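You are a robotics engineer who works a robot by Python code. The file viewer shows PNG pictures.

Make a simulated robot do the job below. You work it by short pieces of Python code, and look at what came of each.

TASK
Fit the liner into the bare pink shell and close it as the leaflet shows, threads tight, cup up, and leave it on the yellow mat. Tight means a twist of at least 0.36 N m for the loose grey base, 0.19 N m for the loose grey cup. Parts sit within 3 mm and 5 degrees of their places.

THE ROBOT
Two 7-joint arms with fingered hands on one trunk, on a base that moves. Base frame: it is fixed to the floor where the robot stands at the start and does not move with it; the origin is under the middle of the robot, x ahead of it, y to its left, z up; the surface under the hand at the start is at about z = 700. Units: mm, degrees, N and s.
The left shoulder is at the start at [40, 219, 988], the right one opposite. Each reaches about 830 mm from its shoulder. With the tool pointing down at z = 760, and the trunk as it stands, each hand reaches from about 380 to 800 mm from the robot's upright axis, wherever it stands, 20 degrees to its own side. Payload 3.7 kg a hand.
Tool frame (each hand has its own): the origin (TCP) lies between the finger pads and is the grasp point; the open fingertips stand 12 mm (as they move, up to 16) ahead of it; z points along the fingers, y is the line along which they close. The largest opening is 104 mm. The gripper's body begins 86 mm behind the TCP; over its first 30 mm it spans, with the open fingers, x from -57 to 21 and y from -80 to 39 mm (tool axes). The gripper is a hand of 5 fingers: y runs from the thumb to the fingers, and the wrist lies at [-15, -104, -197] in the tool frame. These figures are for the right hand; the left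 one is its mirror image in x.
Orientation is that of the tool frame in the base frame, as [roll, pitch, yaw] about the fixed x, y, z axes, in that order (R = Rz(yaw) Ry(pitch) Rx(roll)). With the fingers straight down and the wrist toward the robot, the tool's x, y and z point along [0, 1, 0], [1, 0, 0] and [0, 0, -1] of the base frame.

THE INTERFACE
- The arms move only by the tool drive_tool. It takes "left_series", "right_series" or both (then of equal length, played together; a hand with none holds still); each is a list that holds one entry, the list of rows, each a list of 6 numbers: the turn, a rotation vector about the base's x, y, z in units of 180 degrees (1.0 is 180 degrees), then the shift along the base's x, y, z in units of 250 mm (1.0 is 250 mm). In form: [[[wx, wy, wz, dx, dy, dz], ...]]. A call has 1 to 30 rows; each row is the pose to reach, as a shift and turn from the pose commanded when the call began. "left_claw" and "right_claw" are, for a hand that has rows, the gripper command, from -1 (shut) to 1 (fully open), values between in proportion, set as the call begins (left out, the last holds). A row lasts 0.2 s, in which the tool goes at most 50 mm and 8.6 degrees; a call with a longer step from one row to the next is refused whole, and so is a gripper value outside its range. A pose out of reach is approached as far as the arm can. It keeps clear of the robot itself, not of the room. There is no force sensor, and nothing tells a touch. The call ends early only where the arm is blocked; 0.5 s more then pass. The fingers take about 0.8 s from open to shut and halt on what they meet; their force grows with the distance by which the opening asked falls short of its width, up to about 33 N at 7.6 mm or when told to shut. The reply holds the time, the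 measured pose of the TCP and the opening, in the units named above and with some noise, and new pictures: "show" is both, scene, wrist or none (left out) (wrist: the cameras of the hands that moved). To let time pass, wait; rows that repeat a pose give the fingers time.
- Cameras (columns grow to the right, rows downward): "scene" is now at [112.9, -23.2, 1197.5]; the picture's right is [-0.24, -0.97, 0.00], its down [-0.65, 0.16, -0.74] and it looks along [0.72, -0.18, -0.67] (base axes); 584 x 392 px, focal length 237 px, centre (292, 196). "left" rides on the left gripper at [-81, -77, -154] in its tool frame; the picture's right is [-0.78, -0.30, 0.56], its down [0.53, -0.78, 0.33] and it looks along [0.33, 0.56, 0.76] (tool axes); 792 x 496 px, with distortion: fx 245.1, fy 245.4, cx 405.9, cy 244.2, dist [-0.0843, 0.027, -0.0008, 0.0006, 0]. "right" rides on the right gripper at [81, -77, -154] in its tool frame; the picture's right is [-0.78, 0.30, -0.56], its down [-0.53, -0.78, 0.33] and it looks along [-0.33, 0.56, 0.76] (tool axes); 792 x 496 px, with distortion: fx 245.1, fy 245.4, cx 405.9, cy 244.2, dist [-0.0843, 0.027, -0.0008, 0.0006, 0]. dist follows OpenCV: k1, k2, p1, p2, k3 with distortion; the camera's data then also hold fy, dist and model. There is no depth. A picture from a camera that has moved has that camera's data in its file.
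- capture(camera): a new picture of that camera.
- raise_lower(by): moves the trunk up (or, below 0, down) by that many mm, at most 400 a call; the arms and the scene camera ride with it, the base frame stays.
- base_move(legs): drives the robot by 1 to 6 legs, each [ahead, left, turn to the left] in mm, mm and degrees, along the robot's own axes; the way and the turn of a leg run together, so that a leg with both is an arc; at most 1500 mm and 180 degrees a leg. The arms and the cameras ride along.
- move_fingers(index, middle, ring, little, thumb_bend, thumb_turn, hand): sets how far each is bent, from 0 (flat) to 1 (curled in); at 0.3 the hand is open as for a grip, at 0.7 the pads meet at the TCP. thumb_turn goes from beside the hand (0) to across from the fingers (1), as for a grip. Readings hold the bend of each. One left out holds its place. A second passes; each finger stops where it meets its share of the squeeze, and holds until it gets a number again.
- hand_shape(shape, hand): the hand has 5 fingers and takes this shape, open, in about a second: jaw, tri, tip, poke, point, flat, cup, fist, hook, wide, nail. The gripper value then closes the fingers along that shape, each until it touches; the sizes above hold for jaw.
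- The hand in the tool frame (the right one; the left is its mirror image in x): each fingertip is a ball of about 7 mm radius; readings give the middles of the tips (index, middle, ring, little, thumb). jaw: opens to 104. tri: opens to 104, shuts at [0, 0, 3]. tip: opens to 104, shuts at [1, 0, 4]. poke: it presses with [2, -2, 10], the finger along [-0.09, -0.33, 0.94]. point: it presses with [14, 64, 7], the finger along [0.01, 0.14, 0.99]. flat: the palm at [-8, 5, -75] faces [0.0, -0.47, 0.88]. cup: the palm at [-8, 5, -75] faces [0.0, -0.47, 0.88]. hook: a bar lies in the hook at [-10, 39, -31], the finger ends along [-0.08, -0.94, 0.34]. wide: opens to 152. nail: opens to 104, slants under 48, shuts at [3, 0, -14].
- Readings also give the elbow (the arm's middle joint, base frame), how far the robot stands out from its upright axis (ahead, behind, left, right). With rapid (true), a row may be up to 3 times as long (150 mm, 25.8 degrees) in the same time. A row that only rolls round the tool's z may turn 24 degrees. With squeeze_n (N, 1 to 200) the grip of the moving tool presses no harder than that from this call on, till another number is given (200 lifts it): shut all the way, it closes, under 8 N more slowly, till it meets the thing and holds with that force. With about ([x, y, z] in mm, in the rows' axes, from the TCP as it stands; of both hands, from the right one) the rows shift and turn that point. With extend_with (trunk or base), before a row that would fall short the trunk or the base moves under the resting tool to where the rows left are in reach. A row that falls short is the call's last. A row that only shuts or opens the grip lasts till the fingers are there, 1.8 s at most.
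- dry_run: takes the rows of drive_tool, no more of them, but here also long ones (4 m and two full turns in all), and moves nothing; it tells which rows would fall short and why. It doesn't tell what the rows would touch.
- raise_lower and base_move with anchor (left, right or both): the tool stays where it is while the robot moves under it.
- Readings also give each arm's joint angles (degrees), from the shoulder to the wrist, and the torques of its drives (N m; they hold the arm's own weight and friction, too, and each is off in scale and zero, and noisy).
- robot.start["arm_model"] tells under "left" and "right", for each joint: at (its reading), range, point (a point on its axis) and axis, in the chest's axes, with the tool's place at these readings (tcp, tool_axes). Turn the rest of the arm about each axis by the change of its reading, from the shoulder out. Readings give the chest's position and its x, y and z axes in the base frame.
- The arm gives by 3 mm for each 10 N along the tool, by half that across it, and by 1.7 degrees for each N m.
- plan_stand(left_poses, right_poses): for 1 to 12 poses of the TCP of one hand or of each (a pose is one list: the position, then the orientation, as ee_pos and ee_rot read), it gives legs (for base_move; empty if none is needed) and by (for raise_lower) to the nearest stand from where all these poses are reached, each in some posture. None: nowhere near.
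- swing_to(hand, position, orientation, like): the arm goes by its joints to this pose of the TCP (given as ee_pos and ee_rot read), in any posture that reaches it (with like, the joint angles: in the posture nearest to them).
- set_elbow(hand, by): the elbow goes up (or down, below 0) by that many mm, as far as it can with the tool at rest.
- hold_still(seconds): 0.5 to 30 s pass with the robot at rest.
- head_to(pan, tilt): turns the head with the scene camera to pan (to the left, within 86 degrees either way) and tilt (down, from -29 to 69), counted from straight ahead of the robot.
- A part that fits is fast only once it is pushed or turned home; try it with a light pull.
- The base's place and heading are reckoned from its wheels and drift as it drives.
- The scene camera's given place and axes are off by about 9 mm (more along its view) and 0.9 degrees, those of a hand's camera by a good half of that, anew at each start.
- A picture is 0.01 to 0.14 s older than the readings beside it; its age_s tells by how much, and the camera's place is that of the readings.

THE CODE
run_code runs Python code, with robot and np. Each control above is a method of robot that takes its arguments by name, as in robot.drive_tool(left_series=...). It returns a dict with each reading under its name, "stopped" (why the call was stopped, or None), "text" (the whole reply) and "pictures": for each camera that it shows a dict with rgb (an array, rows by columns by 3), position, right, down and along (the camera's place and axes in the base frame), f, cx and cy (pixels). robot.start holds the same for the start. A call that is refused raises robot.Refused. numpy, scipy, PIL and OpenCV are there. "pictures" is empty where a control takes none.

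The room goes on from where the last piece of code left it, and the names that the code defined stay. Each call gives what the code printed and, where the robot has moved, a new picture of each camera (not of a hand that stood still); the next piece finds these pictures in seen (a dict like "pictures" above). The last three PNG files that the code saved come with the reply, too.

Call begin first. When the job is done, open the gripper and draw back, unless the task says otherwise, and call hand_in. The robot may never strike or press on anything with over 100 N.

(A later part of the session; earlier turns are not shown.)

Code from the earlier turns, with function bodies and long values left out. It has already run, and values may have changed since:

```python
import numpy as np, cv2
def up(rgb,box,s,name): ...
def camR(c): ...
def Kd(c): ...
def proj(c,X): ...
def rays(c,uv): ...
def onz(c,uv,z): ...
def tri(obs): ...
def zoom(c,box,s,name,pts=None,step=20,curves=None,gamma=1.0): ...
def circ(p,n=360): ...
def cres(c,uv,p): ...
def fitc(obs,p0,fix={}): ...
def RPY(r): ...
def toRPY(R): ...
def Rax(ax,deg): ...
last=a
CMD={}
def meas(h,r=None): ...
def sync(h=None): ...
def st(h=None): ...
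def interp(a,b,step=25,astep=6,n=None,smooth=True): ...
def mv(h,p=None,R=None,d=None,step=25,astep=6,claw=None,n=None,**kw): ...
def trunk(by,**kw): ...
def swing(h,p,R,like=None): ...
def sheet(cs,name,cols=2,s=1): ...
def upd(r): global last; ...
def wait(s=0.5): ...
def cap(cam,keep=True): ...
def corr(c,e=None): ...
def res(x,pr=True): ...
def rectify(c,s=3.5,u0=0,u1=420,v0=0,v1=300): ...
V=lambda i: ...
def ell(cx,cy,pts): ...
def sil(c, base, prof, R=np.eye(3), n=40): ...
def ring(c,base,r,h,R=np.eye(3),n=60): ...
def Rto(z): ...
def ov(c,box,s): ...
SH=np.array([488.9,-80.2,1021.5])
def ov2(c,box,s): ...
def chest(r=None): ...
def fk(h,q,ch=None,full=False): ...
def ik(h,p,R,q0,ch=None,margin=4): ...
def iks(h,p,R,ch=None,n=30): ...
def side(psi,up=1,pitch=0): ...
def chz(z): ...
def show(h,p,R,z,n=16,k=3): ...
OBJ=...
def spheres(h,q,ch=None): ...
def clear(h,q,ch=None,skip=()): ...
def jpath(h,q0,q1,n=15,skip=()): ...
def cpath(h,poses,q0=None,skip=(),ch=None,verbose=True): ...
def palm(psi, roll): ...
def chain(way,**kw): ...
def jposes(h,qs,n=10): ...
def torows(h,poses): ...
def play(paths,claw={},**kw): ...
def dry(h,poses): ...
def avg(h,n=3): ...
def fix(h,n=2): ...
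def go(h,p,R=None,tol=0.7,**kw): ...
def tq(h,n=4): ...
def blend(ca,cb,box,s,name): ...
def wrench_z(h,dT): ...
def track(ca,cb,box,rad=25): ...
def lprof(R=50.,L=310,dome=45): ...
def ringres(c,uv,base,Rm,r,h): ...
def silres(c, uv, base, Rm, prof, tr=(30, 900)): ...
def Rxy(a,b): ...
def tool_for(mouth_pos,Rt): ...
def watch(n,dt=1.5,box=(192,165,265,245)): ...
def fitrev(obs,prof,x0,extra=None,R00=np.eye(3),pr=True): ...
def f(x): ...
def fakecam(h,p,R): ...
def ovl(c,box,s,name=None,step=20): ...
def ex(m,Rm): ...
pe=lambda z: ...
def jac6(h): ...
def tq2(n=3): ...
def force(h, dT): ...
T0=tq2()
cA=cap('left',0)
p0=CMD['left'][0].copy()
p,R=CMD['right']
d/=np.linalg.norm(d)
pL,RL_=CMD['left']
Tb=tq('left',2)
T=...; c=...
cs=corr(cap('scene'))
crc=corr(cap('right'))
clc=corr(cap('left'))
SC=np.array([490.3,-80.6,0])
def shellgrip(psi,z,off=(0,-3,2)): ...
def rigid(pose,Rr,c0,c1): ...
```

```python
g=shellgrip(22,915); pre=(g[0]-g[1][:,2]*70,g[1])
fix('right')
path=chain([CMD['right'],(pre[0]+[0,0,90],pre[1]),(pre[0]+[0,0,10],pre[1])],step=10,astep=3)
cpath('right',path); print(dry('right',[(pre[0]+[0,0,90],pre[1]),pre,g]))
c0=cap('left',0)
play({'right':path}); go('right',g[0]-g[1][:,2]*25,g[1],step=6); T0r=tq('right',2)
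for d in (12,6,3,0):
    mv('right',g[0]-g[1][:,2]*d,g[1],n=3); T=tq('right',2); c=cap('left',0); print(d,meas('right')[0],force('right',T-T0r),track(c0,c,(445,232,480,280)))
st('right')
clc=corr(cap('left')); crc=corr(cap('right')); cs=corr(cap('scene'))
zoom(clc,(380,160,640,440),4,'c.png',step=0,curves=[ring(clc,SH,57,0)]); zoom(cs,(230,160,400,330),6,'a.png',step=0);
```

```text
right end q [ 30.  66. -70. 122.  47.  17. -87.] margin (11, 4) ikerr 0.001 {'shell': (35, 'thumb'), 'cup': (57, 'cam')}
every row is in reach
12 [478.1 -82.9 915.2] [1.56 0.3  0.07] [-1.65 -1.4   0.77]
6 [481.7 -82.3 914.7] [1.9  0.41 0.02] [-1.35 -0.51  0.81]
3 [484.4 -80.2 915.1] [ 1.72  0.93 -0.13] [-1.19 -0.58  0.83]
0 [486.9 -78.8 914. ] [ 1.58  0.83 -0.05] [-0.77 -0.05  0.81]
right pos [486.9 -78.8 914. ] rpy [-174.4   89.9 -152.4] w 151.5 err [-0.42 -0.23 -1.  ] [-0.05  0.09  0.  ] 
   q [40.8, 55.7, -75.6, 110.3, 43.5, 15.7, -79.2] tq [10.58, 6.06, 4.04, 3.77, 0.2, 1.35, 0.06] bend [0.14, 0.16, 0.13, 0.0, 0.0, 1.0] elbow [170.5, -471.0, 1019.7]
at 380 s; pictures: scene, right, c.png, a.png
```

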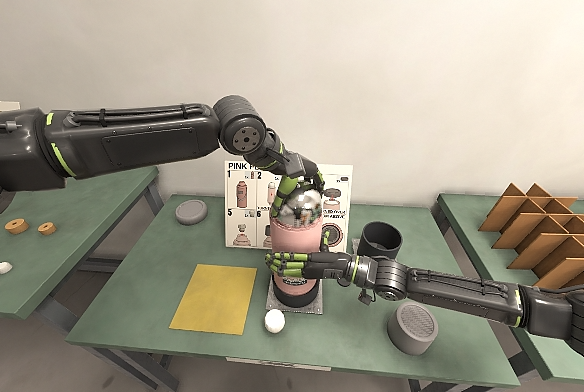

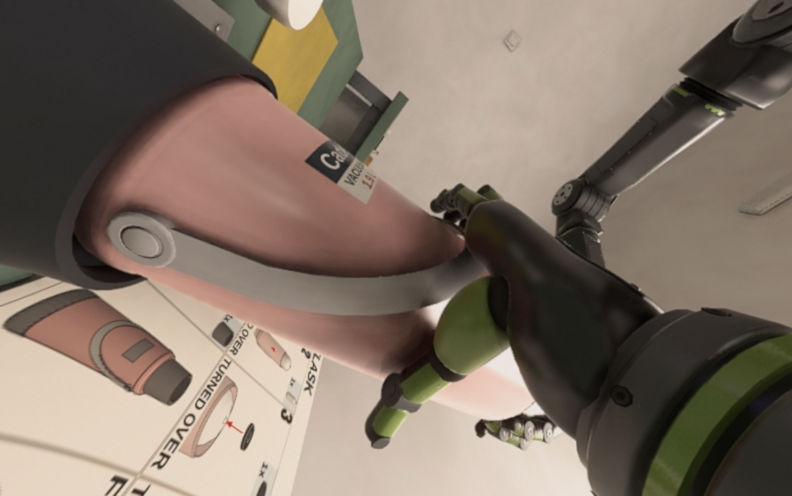

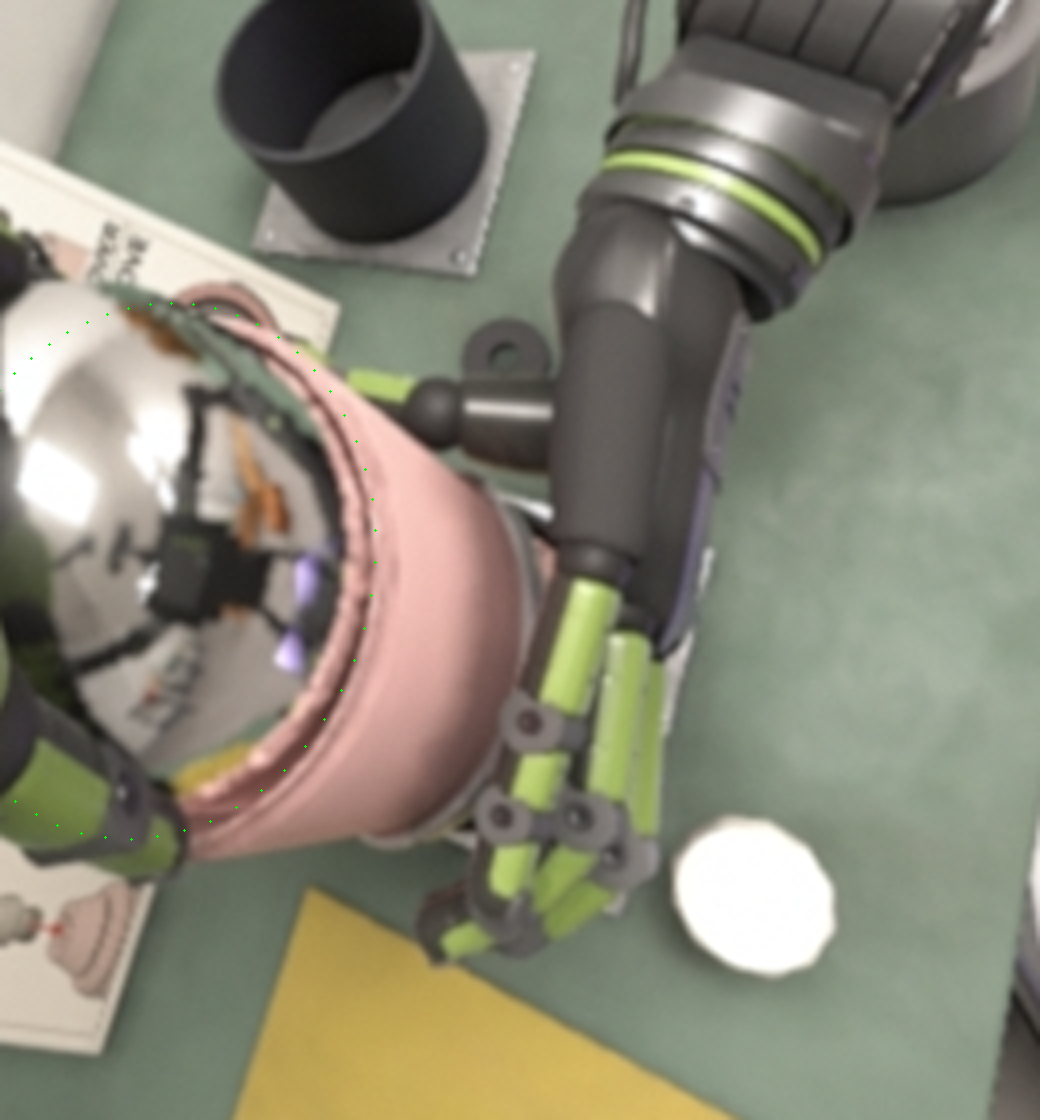

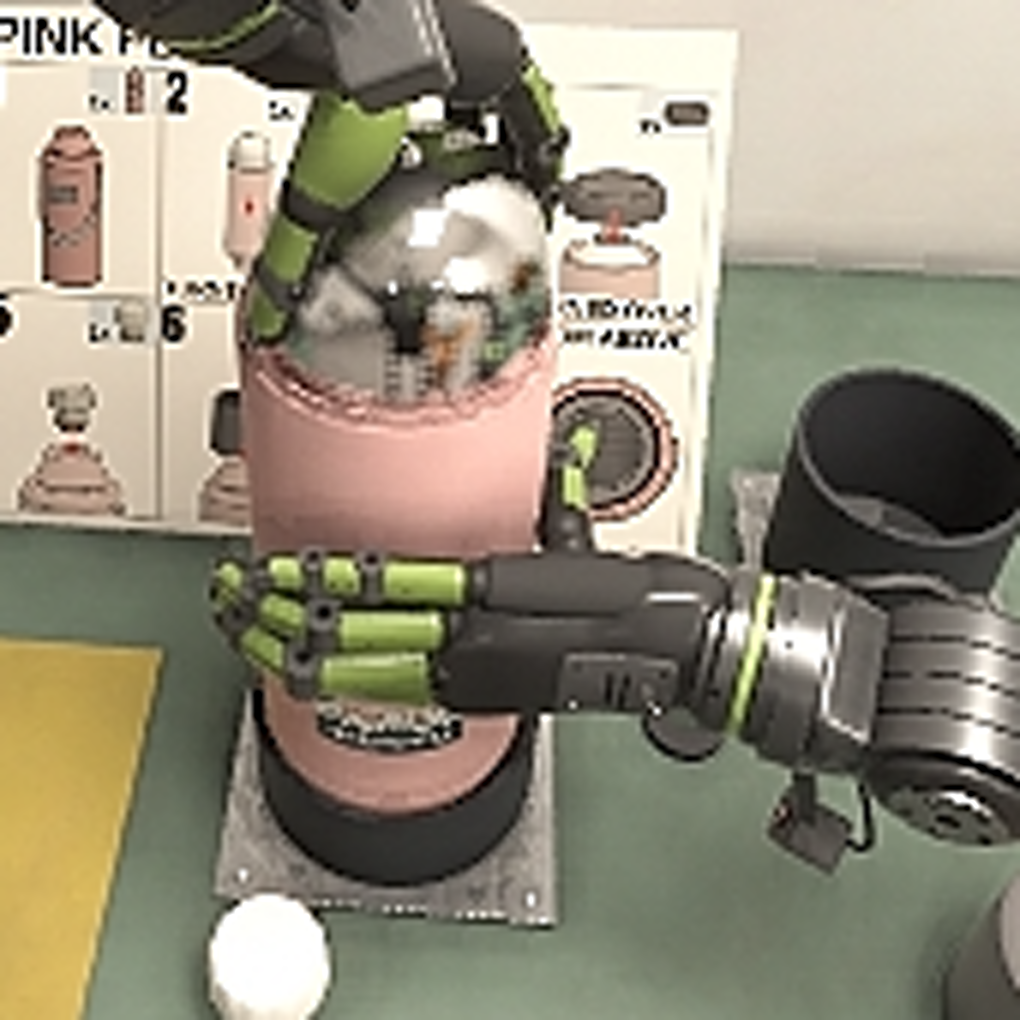

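```python
mv('right',d=(0,0,8),n=3); T0=tq2(3); c0=cap('left',0); cr0=cap('right',0)
mv('right',claw=0.85,n=3); print(last['right_fingertips'])
upd(robot.move_fingers(hand='right',index=0.55,middle=0.55,ring=0.55,thumb_bend=0.55,thumb_turn=1.0)); T=tq2(3)
print('closed',force('left',T[0]-T0[0]),force('right',T[1]-T0[1]),T[1]-T0[1],last['right_fingertips'],last['right_bend'],last['right_width']); st()
clc=cap('left'); crc=cap('right')
blend(c0,clc,(380,160,640,440),3,'a.png'); blend(cr0,crc,(50,40,560,470),1.6,'b.png')
```

```text
[[6.7, 77.0, -8.7], [-11.0, 77.5, -8.4], [-26.9, 77.6, -12.0], [-44.2, 70.7, -30.0], [0.0, -78.9, -9.7]]
closed [-2.87  1.36 -0.31] [ 4.22 -0.63 -4.15] [-1.49  0.87 -0.54 -2.87  0.42 -0.94  0.3 ] [[7.2, 61.6, -1.0], [-11.9, 57.7, 1.3], [-31.9, 56.2, -2.8], [-44.8, 73.9, -33.6], [10.9, -69.0, -2.6]] [0.31, 0.31, 0.33, 0.05, 0.04, 0.92] 115.6
left pos [ 485.3  -83.4 1043. ] rpy [179.8  -0.1  30.1] w 94.6 err [1.1 0.7 1. ] [ 0.05 -0.09 -0.  ] 
   q [108.1, 16.2, -99.8, 90.5, 97.5, -49.2, 16.1] tq [15.26, 1.03, 8.4, 0.41, 0.33, 1.16, 0.15] bend [0.36, 0.35, 0.41, 0.13, 0.34, 1.0] elbow [335.1, 287.6, 1255.9]
right pos [486.8 -79.1 925.5] rpy [-99.7  89.  -77.7] w 115.6 err [-0.52 -0.53  2.5 ] [-0.98 -0.21  0.  ] 
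   q [41.6, 56.5, -74.7, 112.0, 43.8, 13.5, -79.0] tq [8.64, 6.22, 3.77, 0.85, 0.58, 0.33, 0.37] bend [0.31, 0.31, 0.33, 0.05, 0.04, 0.92] elbow [173.5, -471.3, 1025.9]
at 388 s; pictures: scene, right, a.png, b.png
```

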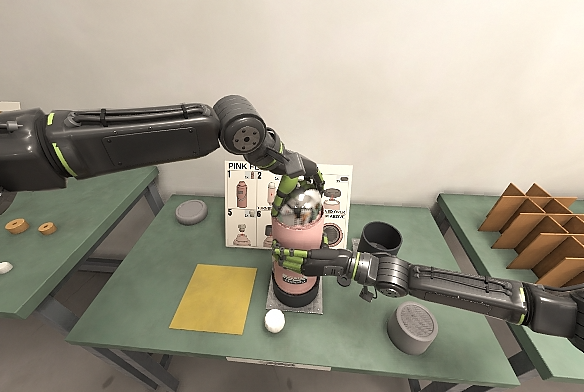

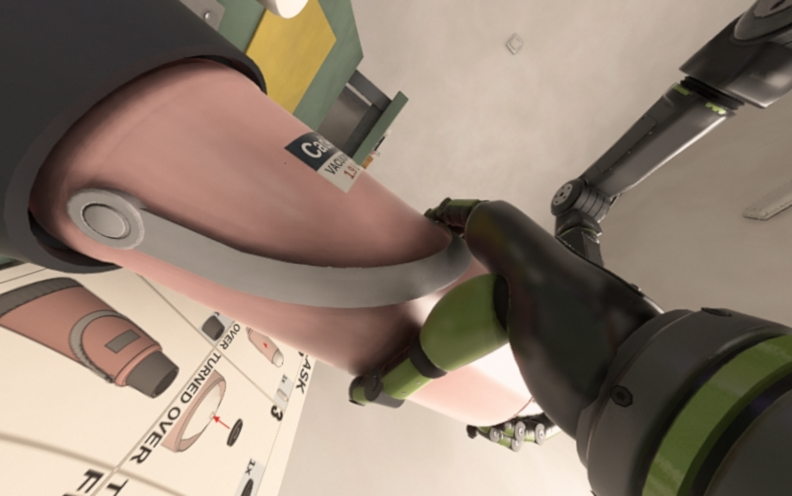

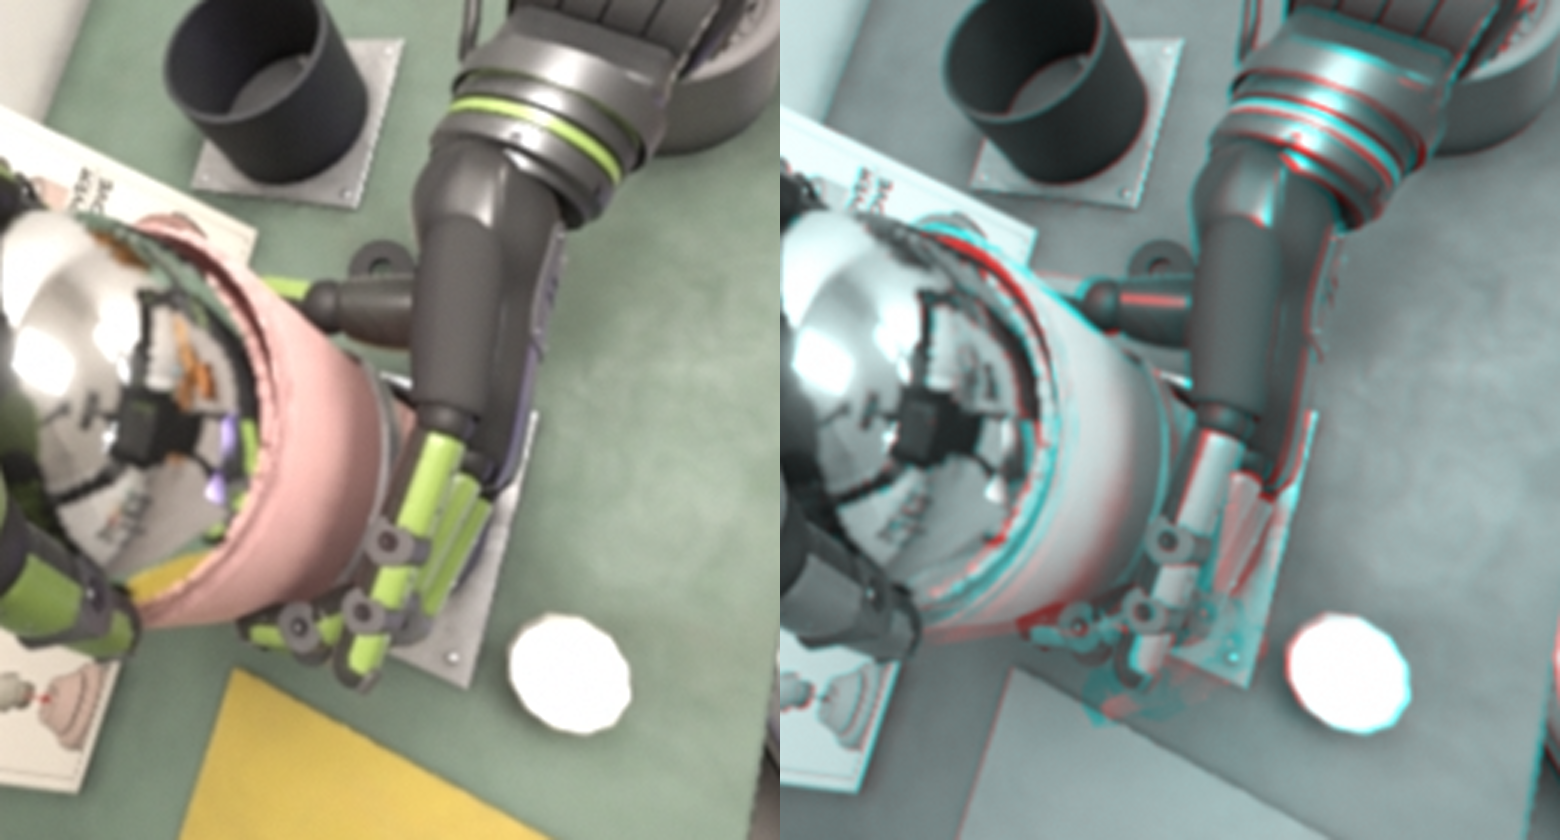

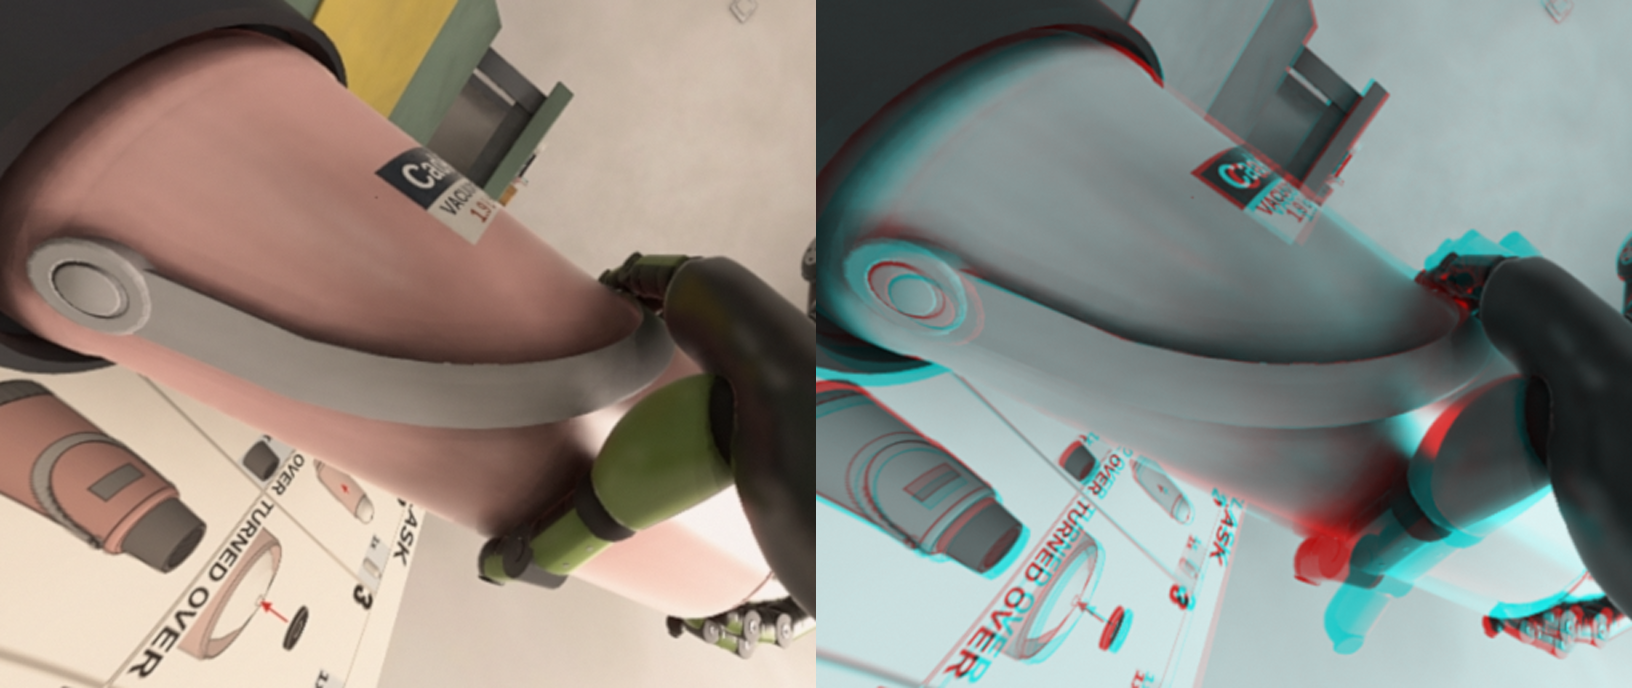

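```python
mv('right',claw=1,n=4); gp=CMD['right']; print(force('left',tq('left',2)-T0[0]))
mv('right',gp[0]-gp[1][:,2]*100,step=12)
for kw in [dict(thumb_bend=0.0,thumb_turn=1.0),dict(thumb_bend=0.1),dict(thumb_bend=0.2),dict(thumb_bend=0.3),dict(thumb_bend=0.4),dict(thumb_bend=0.55),dict(thumb_bend=0.2,thumb_turn=0.9)]:
    upd(robot.move_fingers(hand='right',**kw)); print(kw,last['right_fingertips'][4],last['right_bend'][4:])
for b in (0.2,0.25,0.3,0.35):
    upd(robot.move_fingers(hand='right',index=b,middle=b,ring=b,little=b)); print(b,last['right_fingertips'][:4],last['right_bend'])
mv('right',claw=1,n=4); print(last['right_fingertips'],last['right_shape'])
```

```text
[-0.22  0.04  0.32]
{'thumb_bend': 0.0, 'thumb_turn': 1.0} [2.1, -77.3, -6.4] [0.04, 0.95]
{'thumb_bend': 0.1} [1.4, -74.9, -5.4] [0.15, 0.99]
{'thumb_bend': 0.2} [0.4, -68.5, -1.4] [0.28, 0.98]
{'thumb_bend': 0.3} [0.2, -59.1, 1.1] [0.22, 1.0]
{'thumb_bend': 0.4} [1.7, -51.7, 2.7] [0.33, 1.0]
{'thumb_bend': 0.55} [-1.7, -40.1, 5.2] [0.33, 1.0]
{'thumb_bend': 0.2, 'thumb_turn': 0.9} [16.4, -69.1, -2.2] [0.25, 0.89]
0.2 [[7.5, 71.5, -3.1], [-10.7, 75.3, 1.2], [-28.3, 73.1, -6.2], [-45.1, 64.8, -24.7]] [0.2, 0.2, 0.2, 0.19, 0.23, 0.87]
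0.25 [[6.6, 63.3, 0.4], [-10.7, 68.4, 3.1], [-28.5, 67.6, -3.8], [-45.1, 60.4, -20.8]] [0.26, 0.25, 0.25, 0.25, 0.22, 0.87]
0.3 [[5.7, 58.7, 3.0], [-10.6, 59.3, 4.2], [-27.0, 59.6, 0.1], [-44.1, 56.4, -19.3]] [0.3, 0.3, 0.3, 0.3, 0.25, 0.88]
0.35 [[4.9, 57.5, 3.6], [-11.1, 52.7, 3.8], [-27.1, 53.4, -0.4], [-42.5, 52.0, -16.0]] [0.31, 0.35, 0.35, 0.35, 0.25, 0.89]
[[6.1, 82.9, -14.0], [-11.5, 83.0, -12.9], [-26.8, 82.5, -16.7], [-45.1, 76.3, -37.0], [-1.7, -84.7, -14.6]] wide
at 405 s; pictures: scene, right
```

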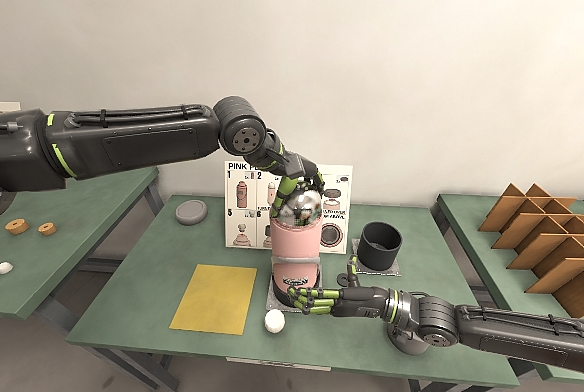

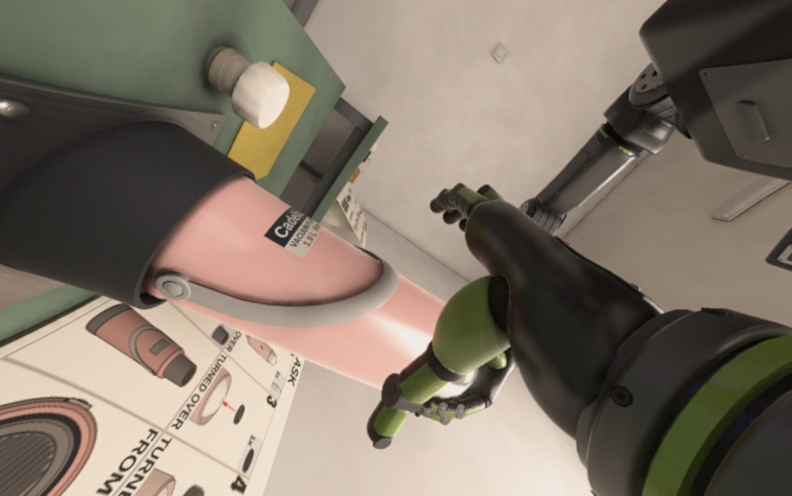

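```python
g=shellgrip(22,922,(0,-2,2))
go('right',g[0]-g[1][:,2]*20,g[1],step=10); go('right',g[0],g[1],step=4)
T0=tq2(3); c0=cap('left',0); cr0=cap('right',0)
mv('right',claw=0.8,n=3)
mv('right',claw=-1,n=6,squeeze_n=7); mv('right',claw=-1,n=4,squeeze_n=200)
lab=(285,130,375,200)
def rep(tag,n=2):
    T=tq2(n); c=cap('right',0); print(tag,last['time'],'FL',force('left',T[0]-T0[0]),'FR',force('right',T[1]-T0[1]),'t7 %.2f'%(T[1]-T0[1])[6],track(cr0,c,lab),last['right_width'],last['right_fingertips'])
for i in range(5): rep('claw',3)
```

```text
claw 424.8 FL [-3.22  1.11 -0.07] FR [ 3.85 -0.87 -0.82] t7 0.15 [-3.39  6.15  0.97] 114.1 [[6.1, 63.5, -0.9], [-10.9, 59.7, 4.1], [-28.2, 59.9, -0.4], [-43.4, 58.2, -20.1], [0.5, -67.7, -2.0]]
claw 426.4 FL [-3.48  0.31 -0.14] FR [ 4.63  1.09 -1.14] t7 0.20 [-2.48  5.01  0.95] 111.1 [[5.0, 63.0, -1.5], [-10.8, 60.8, 3.9], [-26.9, 59.9, -0.4], [-43.4, 58.2, -20.1], [1.8, -65.7, -1.5]]
claw 427.9 FL [-3.21 -0.64 -0.61] FR [ 5.41  3.73 -1.24] t7 0.22 [-2.68  5.    0.96] 111.0 [[5.9, 63.6, -1.7], [-10.8, 60.8, 3.9], [-26.9, 59.9, -0.4], [-43.4, 56.8, -19.6], [1.8, -65.7, -1.5]]
claw 429.4 FL [-3.26 -0.62 -0.36] FR [ 4.86  3.55 -1.41] t7 0.25 [-2.64  4.99  0.96] 110.4 [[5.9, 63.6, -1.7], [-10.8, 60.8, 3.9], [-26.9, 59.9, -0.4], [-43.4, 56.8, -19.6], [1.8, -65.7, -1.5]]
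claw 430.9 FL [-3.47 -0.75 -0.69] FR [ 4.73  3.09 -1.26] t7 0.29 [-2.49  4.99  0.96] 110.4 [[5.9, 63.6, -1.7], [-10.8, 60.8, 3.9], [-26.9, 59.9, -0.4], [-43.2, 57.3, -19.0], [1.8, -65.7, -1.5]]
at 431 s; pictures: scene, right
```

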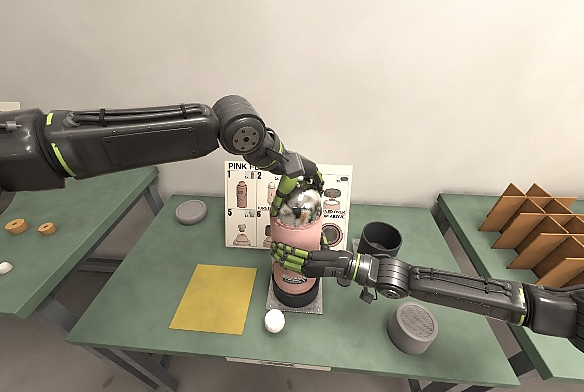

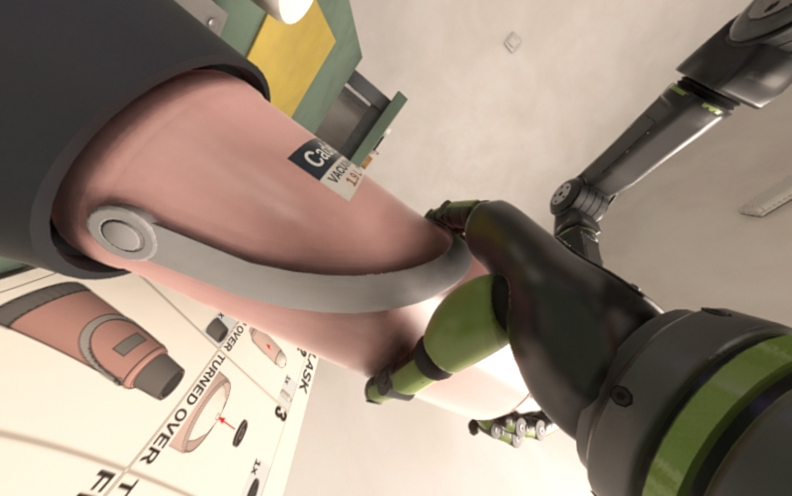

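```python
print(last['right_bend'])
upd(robot.move_fingers(hand='right',little=last['right_bend'][3]-0.03))
for i in range(3): rep('frozen',3)
p0=CMD['right'][0].copy()
for dz in (-2,-4,-6):
    mv('right',p0+[0,0,dz],n=2); rep('push %d'%dz)
mv('right',p0,n=2); rep('back')
```

```text
[0.28, 0.29, 0.29, 0.32, 0.36, 0.97]
frozen 433.3 FL [-3.17 -0.57 -0.44] FR [ 3.96  2.34 -0.76] t7 0.19 [-3.08  6.01  0.97] 115.4 [[5.9, 63.6, -1.7], [-10.8, 60.8, 3.9], [-26.9, 59.9, -0.4], [-43.7, 60.4, -21.0], [-0.3, -65.7, -1.7]]
frozen 434.9 FL [-2.97 -0.76 -0.66] FR [ 4.12  2.45 -0.84] t7 0.14 [-3.1   6.02  0.97] 115.4 [[5.9, 63.6, -1.7], [-10.8, 60.8, 3.9], [-26.9, 59.9, -0.4], [-43.7, 60.4, -21.0], [-0.3, -65.7, -1.7]]
frozen 436.4 FL [-3.25 -0.42 -0.28] FR [ 5.21  3.17 -1.  ] t7 0.18 [-3.09  6.02  0.97] 115.4 [[5.9, 63.6, -1.7], [-10.8, 60.8, 3.9], [-26.9, 59.9, -0.4], [-43.7, 60.4, -21.0], [-0.3, -65.7, -1.7]]
push -2 438.0 FL [-2.95 -0.51 -0.51] FR [ 5.04  1.05 -3.59] t7 0.13 [-2.53  6.53  0.96] 115.4 [[5.9, 63.6, -1.7], [-10.8, 60.8, 3.9], [-27.5, 60.1, 0.3], [-43.7, 60.4, -21.0], [-0.3, -65.7, -1.7]]
push -4 439.5 FL [-3.15 -1.55 -0.71] FR [ 6.32  4.16 -5.5 ] t7 0.22 [-1.99  6.9   0.97] 115.4 [[4.4, 64.3, -1.5], [-10.8, 60.8, 3.9], [-27.5, 60.1, 0.3], [-43.7, 60.4, -21.0], [-0.4, -65.4, -1.2]]
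push -6 441.0 FL [-3.74 -1.53 -0.27] FR [ 7.06  5.29 -8.02] t7 0.26 [-1.2   7.3   0.96] 115.4 [[4.4, 64.3, -1.5], [-11.7, 61.4, 4.0], [-27.5, 60.2, 0.3], [-43.7, 60.4, -21.0], [-0.4, -65.4, -1.2]]
back 442.7 FL [-2.99 -0.36 -0.41] FR [ 4.53  1.94 -0.64] t7 0.12 [-2.91  6.33  0.96] 115.4 [[6.1, 64.5, -0.8], [-10.6, 60.5, 3.7], [-27.6, 60.1, 0.1], [-43.7, 60.4, -21.0], [0.3, -65.9, -0.9]]
at 443 s; pictures: scene, right
```

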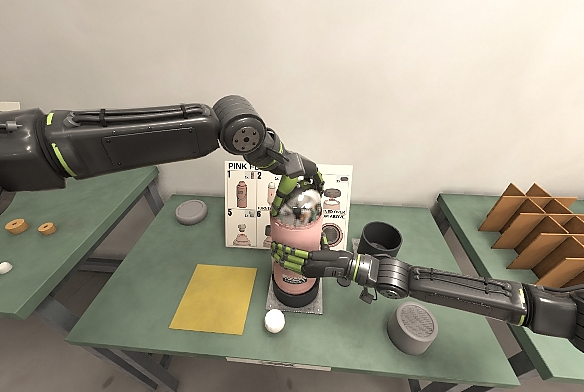

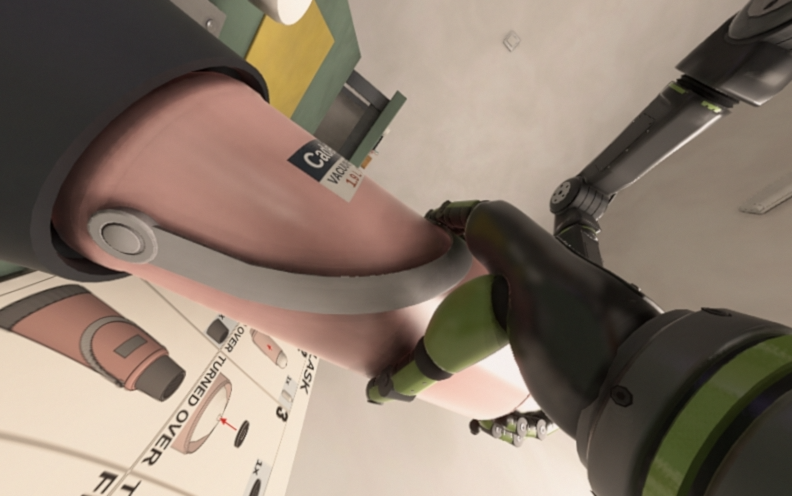

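```python
zt=CMD['right'][1][:,2]
mv('right',d=-zt*4,n=3); rep('relieved')
def both(fn_list,**kw):
    return play({h:[f(CMD0[h]) for f in fn_list] for h in('left','right')},**kw)
CMD0=dict(CMD); cr1=cap('right',0)
def lift(z): return lambda P:(P[0]+[0,0,z],P[1])
both([lift(z) for z in np.linspace(0,12,5)[1:]]); rep('12')
both([lift(z) for z in np.linspace(12,70,12)[1:]]); rep('70',3); st()
cs=corr(cap('scene')); clc=corr(cap('left'))
zoom(clc,(280,160,640,440),3,'c.png',step=0); zoom(cs,(230,110,400,330),5,'a.png',step=0);
```

```text
relieved 444.5 FL [0.03 0.75 0.3 ] FR [ 0.23  0.16 -2.04] t7 0.19 [-3.93  7.16  0.96] 115.3 [[6.1, 64.5, -0.8], [-10.6, 60.5, 3.7], [-27.6, 60.1, 0.1], [-43.7, 60.4, -21.0], [0.3, -65.9, -0.9]]
12 446.7 FL [-0.2   0.48  0.32] FR [-0.92 -0.65  2.39] t7 -0.01 [-3.46  4.26  0.94] 115.4 [[6.1, 64.5, -0.8], [-10.6, 60.5, 3.7], [-27.6, 60.1, 0.1], [-43.7, 60.4, -21.0], [2.7, -66.0, -0.9]]
70 450.6 FL [-0.98  1.08  0.49] FR [2.41 0.29 2.05] t7 0.03 [-4.42  4.59  0.79] 115.3 [[6.1, 64.5, -0.8], [-10.6, 60.5, 3.7], [-27.6, 60.1, 0.1], [-43.7, 60.4, -21.0], [2.7, -66.0, -0.9]]
left pos [ 486.5  -84.3 1111.6] rpy [179.9   0.   30.1] w 93.7 err [ 2.3 -0.2 -0.4] [ 0.09  0.05 -0.  ] 
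   q [113.3, 15.6, -94.6, 86.2, 104.6, -56.7, 12.5] tq [15.68, 1.82, 8.8, -1.14, 0.07, 1.41, 0.01] bend [0.37, 0.35, 0.41, 0.13, 0.34, 1.0] elbow [327.8, 285.2, 1286.6]
right pos [483.8 -79.3 991. ] rpy [106.2  89.7 128.3] w 115.3 err [-0.19  1.69 -1.  ] [0.24 0.19 0.1 ] 
   q [44.5, 60.3, -68.8, 120.6, 46.9, 6.0, -75.0] tq [11.16, 4.95, 5.93, 3.53, 0.14, 1.67, 0.12] bend [0.28, 0.29, 0.3, 0.28, 0.37, 0.96] elbow [168.2, -485.8, 1045.1]
at 451 s; pictures: scene, right, left, c.png, a.png
```

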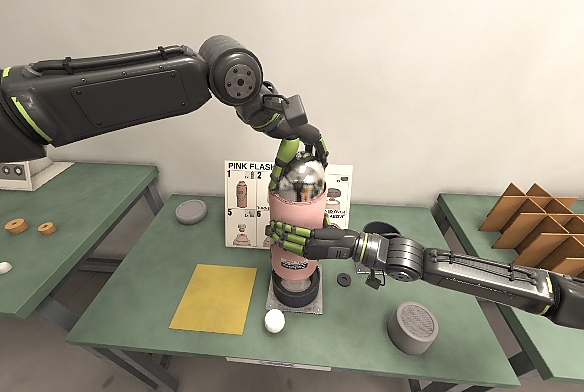

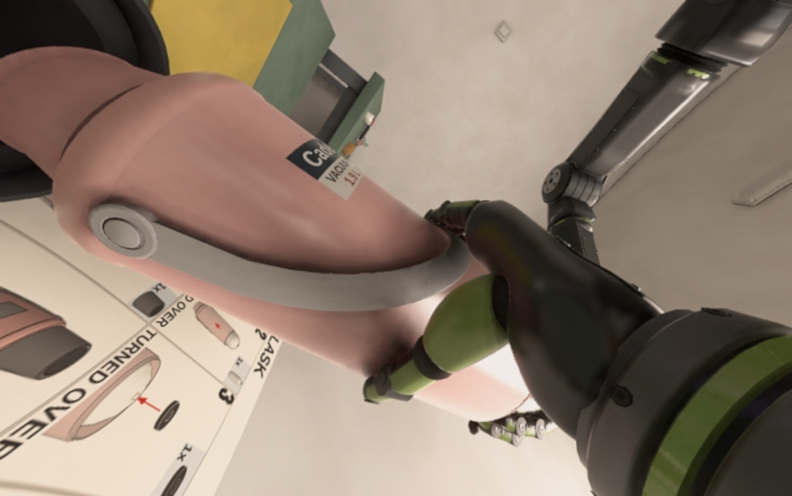

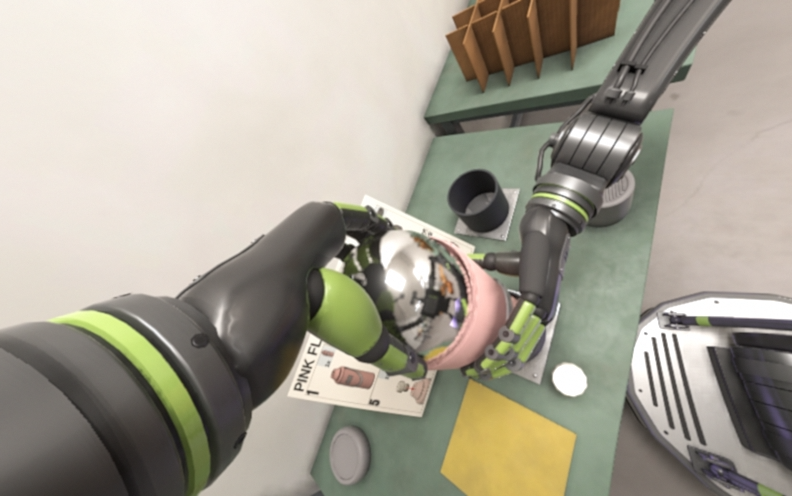

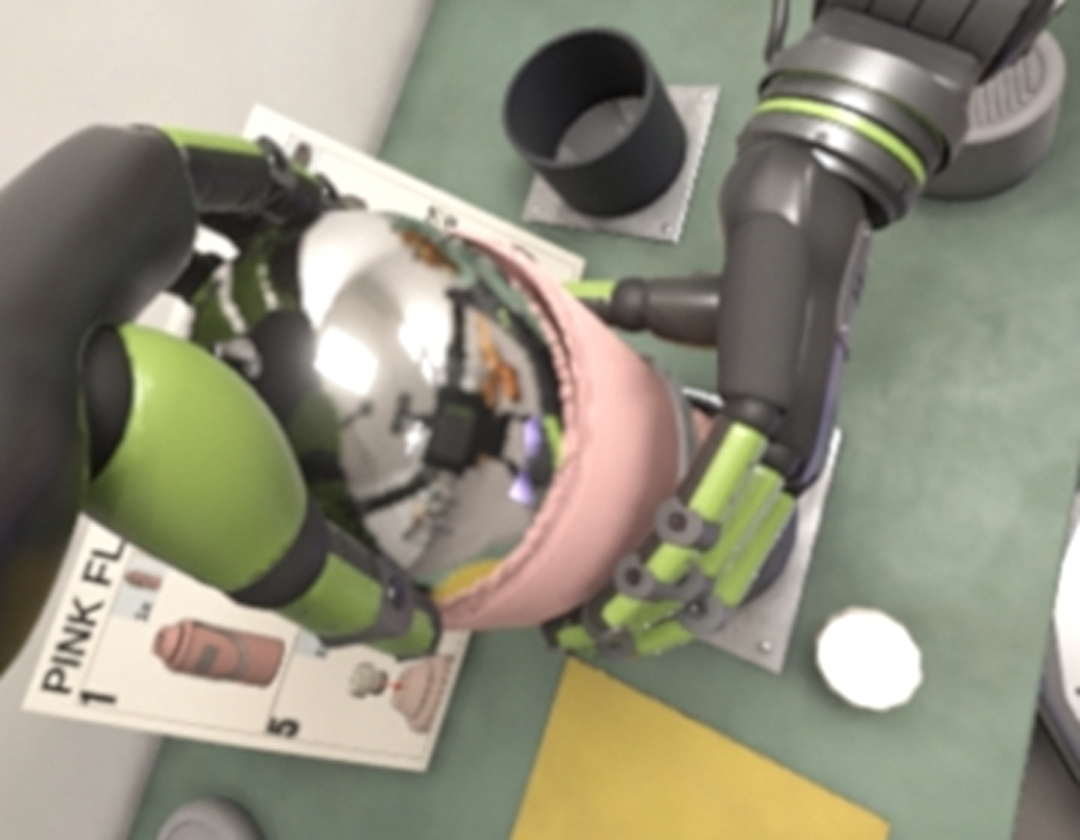

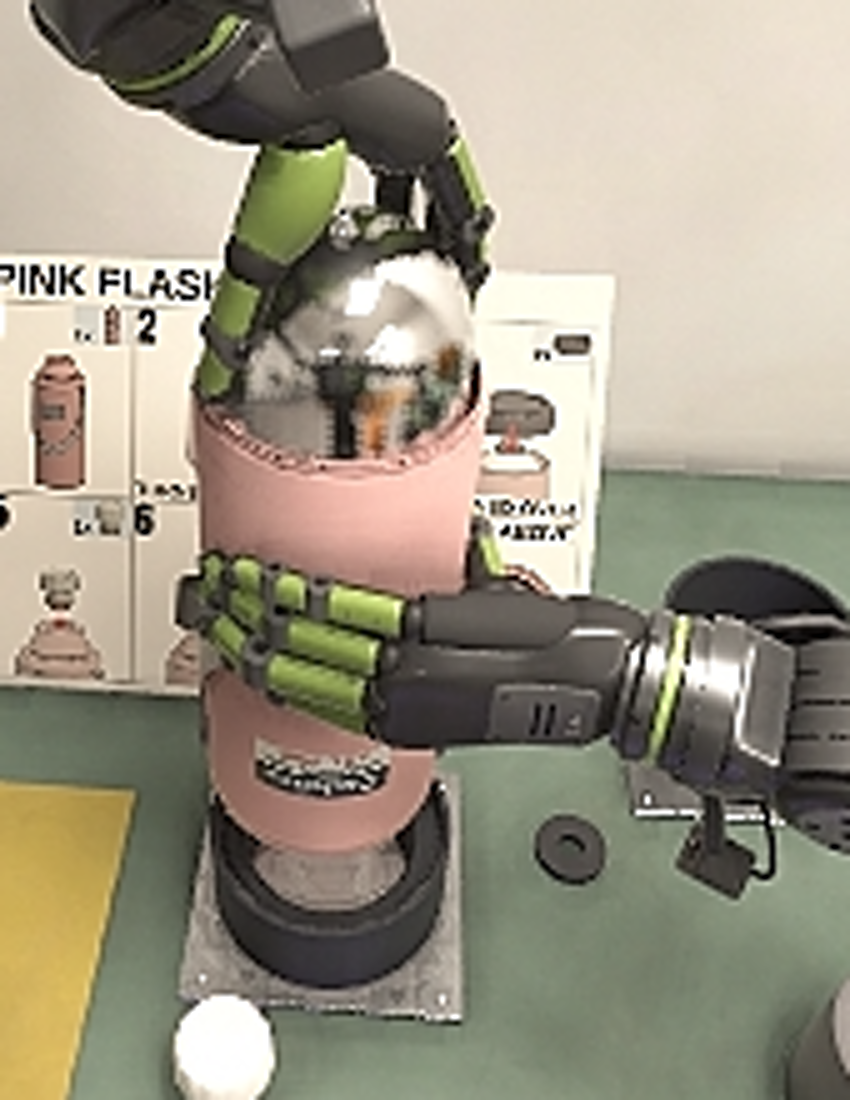

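```python
CMD0=dict(CMD); c0_=SC+[0,0,992]; axt=zt.copy()
def tiltf(a):
    s=a/80; c=c0_+np.array([5*s,-75*s,25*np.sin(np.pi*s)])
    return lambda P:rigid(P,Rax(axt,-a),c0_,c)
A=np.arange(2,81,2.)
for h in('left','right'):
    ps=[tiltf(a)(CMD0[h]) for a in A]; cpath(h,ps,skip=('shell',)); print(dry(h,ps[3::4]))
print([np.round(tiltf(a)((SC+[0,0,776],np.eye(3)))[0]) for a in (10,20,40,60,80)])
cr0=cap('right',0); lab=(290,135,360,198)
both([tiltf(a) for a in np.arange(1.5,15.1,1.5)]); rep('15'); st()
both([tiltf(a) for a in np.arange(16.5,30.1,1.5)]); rep('30'); st()
```

```text
left end q [ 26.  32. -51. 106.  14.  22.  38.] margin (23, 4) ikerr 0.0 {'shell': (98, 'wrist')}
every row is in reach
right end q [  83.   65.  -99.  134.   31.  -46. -104.] margin (10, 4) ikerr 0.001 {'shell': (61, 'wrist')}
every row is in reach
[array([ 505., -125.,  789.]), array([ 519., -168.,  807.]), array([ 545., -247.,  852.]), array([ 564., -310.,  902.]), array([ 575., -353.,  954.])]
15 454.1 FL [ 0.6  -1.92 -0.1 ] FR [7.45 3.54 1.02] t7 -0.09 [ 0.6  -0.65  0.81] 115.3 [[6.1, 64.5, -0.8], [-10.6, 60.5, 3.7], [-27.6, 60.1, 0.1], [-43.7, 60.4, -21.0], [2.7, -66.0, -0.9]]
left pos [ 475.8  -68.8 1121.7] rpy [165.4   1.8  30. ] w 93.6 err [ 2.31  0.54 -0.35] [ 0.54 -0.02  0.16] 
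   q [110.8, 27.4, -93.2, 100.7, 95.4, -42.5, 19.9] tq [14.98, 0.99, 9.5, -0.79, -0.09, 1.88, 0.08] bend [0.37, 0.35, 0.41, 0.13, 0.34, 1.0] elbow [310.8, 345.5, 1265.0]
right pos [ 484.   -95.2 1004.9] rpy [-90.2  75.2 -68.2] w 115.3 err [-0.95 -0.08 -0.47] [ 0.17  0.12 -0.01] 
   q [58.1, 64.9, -77.8, 124.5, 43.2, -2.8, -75.6] tq [10.86, 4.21, 5.85, 1.6, 0.08, 1.52, 0.03] bend [0.28, 0.29, 0.3, 0.28, 0.37, 0.96] elbow [174.0, -497.2, 1089.9]
30 457.4 FL [ 2.16 -6.52 -1.96] FR [13.23  7.49 -1.43] t7 -0.00 [ 0.31 -0.66  0.79] 115.2 [[6.1, 64.5, -0.8], [-10.6, 60.5, 3.7], [-27.8, 60.3, 0.9], [-43.7, 60.4, -21.0], [2.6, -66.7, -0.4]]
left pos [ 464.6  -57.9 1120.2] rpy [150.5   4.   29.3] w 93.6 err [ 1.05 -1.43  0.7 ] [0.41 0.18 0.24] 
   q [106.1, 37.6, -94.0, 112.6, 78.2, -26.7, 32.4] tq [13.42, -0.05, 9.0, 0.1, -0.16, 2.03, 0.08] bend [0.37, 0.35, 0.41, 0.13, 0.34, 1.0] elbow [294.8, 401.3, 1232.5]
right pos [ 485.2 -108.4 1012.6] rpy [-90.7  60.3 -68.5] w 115.2 err [-0.76  0.97 -1.5 ] [0.15 0.43 0.11] 
   q [71.7, 67.4, -86.6, 127.8, 50.8, -12.5, -87.9] tq [11.7, 2.8, 5.94, 0.93, -0.08, 1.39, 0.02] bend [0.28, 0.29, 0.3, 0.28, 0.37, 0.96] elbow [174.1, -502.8, 1120.2]
at 457 s; pictures: scene, right, left
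```

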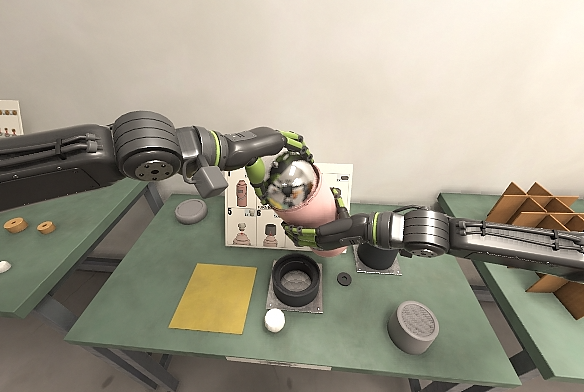

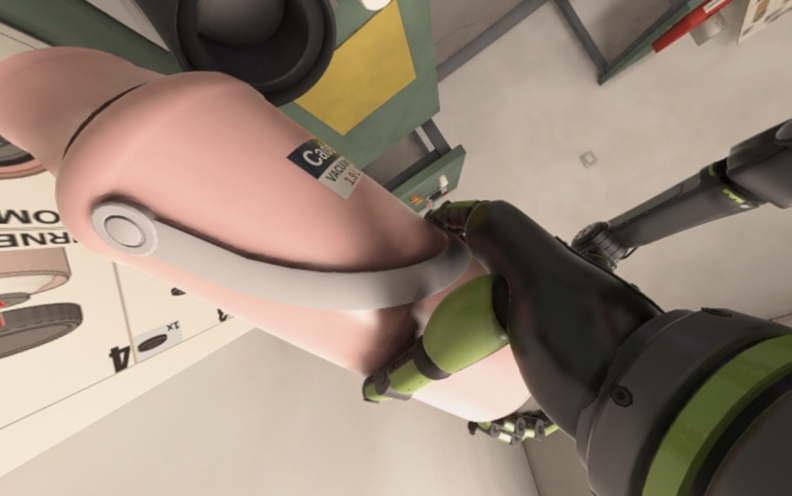

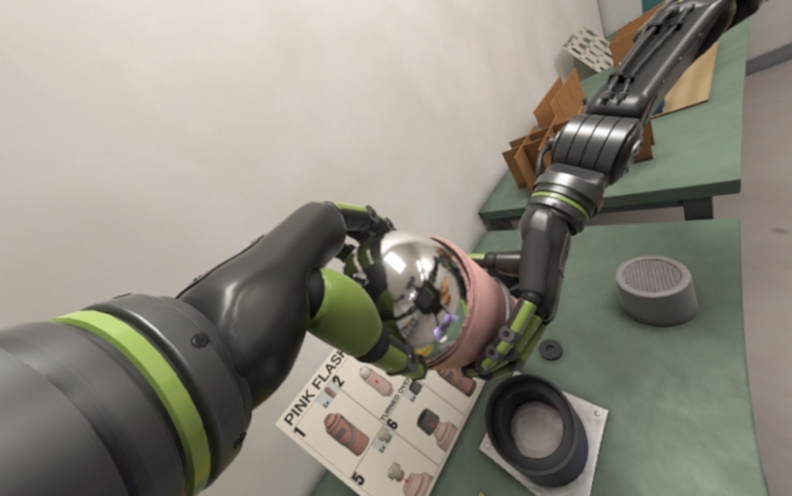

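```python
def rep2(tag):
    wait(0.5); c=cap('right',0); print(tag,track(cr0,c,lab),last['right_fingertips'],'\n  L',last['left_fingertips'])
both([tiltf(a) for a in np.arange(32,56.1,2)]); rep2('56'); st()
both([tiltf(a) for a in np.arange(58,80.1,2)]); rep2('80'); st()
cs=corr(cap('scene')); clc=corr(cap('left'))
zoom(clc,(280,160,640,440),3,'c.png',step=0); zoom(cs,(200,150,420,310),5,'a.png',step=0);
```

```text
56 [ 0.18 -0.31  0.69] [[6.1, 64.5, -0.8], [-10.6, 60.5, 3.7], [-27.8, 60.3, 0.9], [-43.7, 60.4, -21.0], [2.6, -66.7, -0.4]] 
  L [[-8.8, 49.7, 3.1], [11.0, 52.2, 3.6], [31.4, 43.3, 1.3], [44.6, 68.8, -27.9], [8.9, -57.2, 0.9]]
left pos [ 451.9  -44.5 1079.8] rpy [124.4   6.7  26.6] w 93.5 err [ 1.63 -0.53 -0.32] [0.3  0.14 0.01] 
   q [61.7, 44.7, -68.0, 121.1, 30.3, -11.5, 48.9] tq [12.02, 1.46, 8.25, 4.44, -0.1, 2.05, 0.04] bend [0.37, 0.35, 0.42, 0.13, 0.34, 1.0] elbow [254.1, 428.7, 1055.5]
right pos [ 487.7 -132.5 1009.3] rpy [-90.2  34.3 -67.9] w 115.1 err [-0.12  1.81 -1.27] [0.22 0.27 0.21] 
   q [79.4, 67.6, -90.6, 131.6, 45.9, -30.8, -99.3] tq [10.86, 2.57, 6.41, 0.29, -0.5, 1.01, 0.0] bend [0.28, 0.29, 0.3, 0.28, 0.37, 0.96] elbow [177.5, -504.4, 1135.0]
80 [-0.75  0.05  0.81] [[6.1, 64.5, -0.8], [-11.6, 60.5, 4.1], [-27.8, 60.3, 0.9], [-43.7, 60.4, -21.0], [2.6, -66.7, -0.4]] 
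  L [[-8.8, 49.7, 3.1], [11.0, 52.2, 3.6], [31.4, 43.3, 1.3], [44.6, 68.8, -27.9], [8.9, -57.2, 0.9]]
left pos [ 446.1  -48.6 1014.3] rpy [100.5   7.9  23.4] w 93.5 err [1.47 0.19 0.52] [ 0.58  0.17 -0.1 ] 
   q [27.3, 32.3, -51.5, 107.4, 15.9, 20.2, 37.1] tq [9.54, 1.6, 4.94, 7.08, 0.22, 1.79, 0.02] bend [0.37, 0.35, 0.42, 0.13, 0.34, 1.0] elbow [176.9, 374.2, 920.6]
right pos [ 489.8 -156.9  988.9] rpy [-90.3  10.3 -68. ] w 115.2 err [ 0.19  0.63 -1.13] [0.17 0.39 0.05] 
   q [79.9, 65.3, -93.9, 134.4, 33.1, -47.6, -106.6] tq [12.75, 1.79, 6.26, 1.25, -0.91, 0.96, -0.03] bend [0.28, 0.29, 0.3, 0.28, 0.37, 0.96] elbow [190.9, -497.0, 1134.3]
at 464 s; pictures: scene, right, left, c.png, a.png
```

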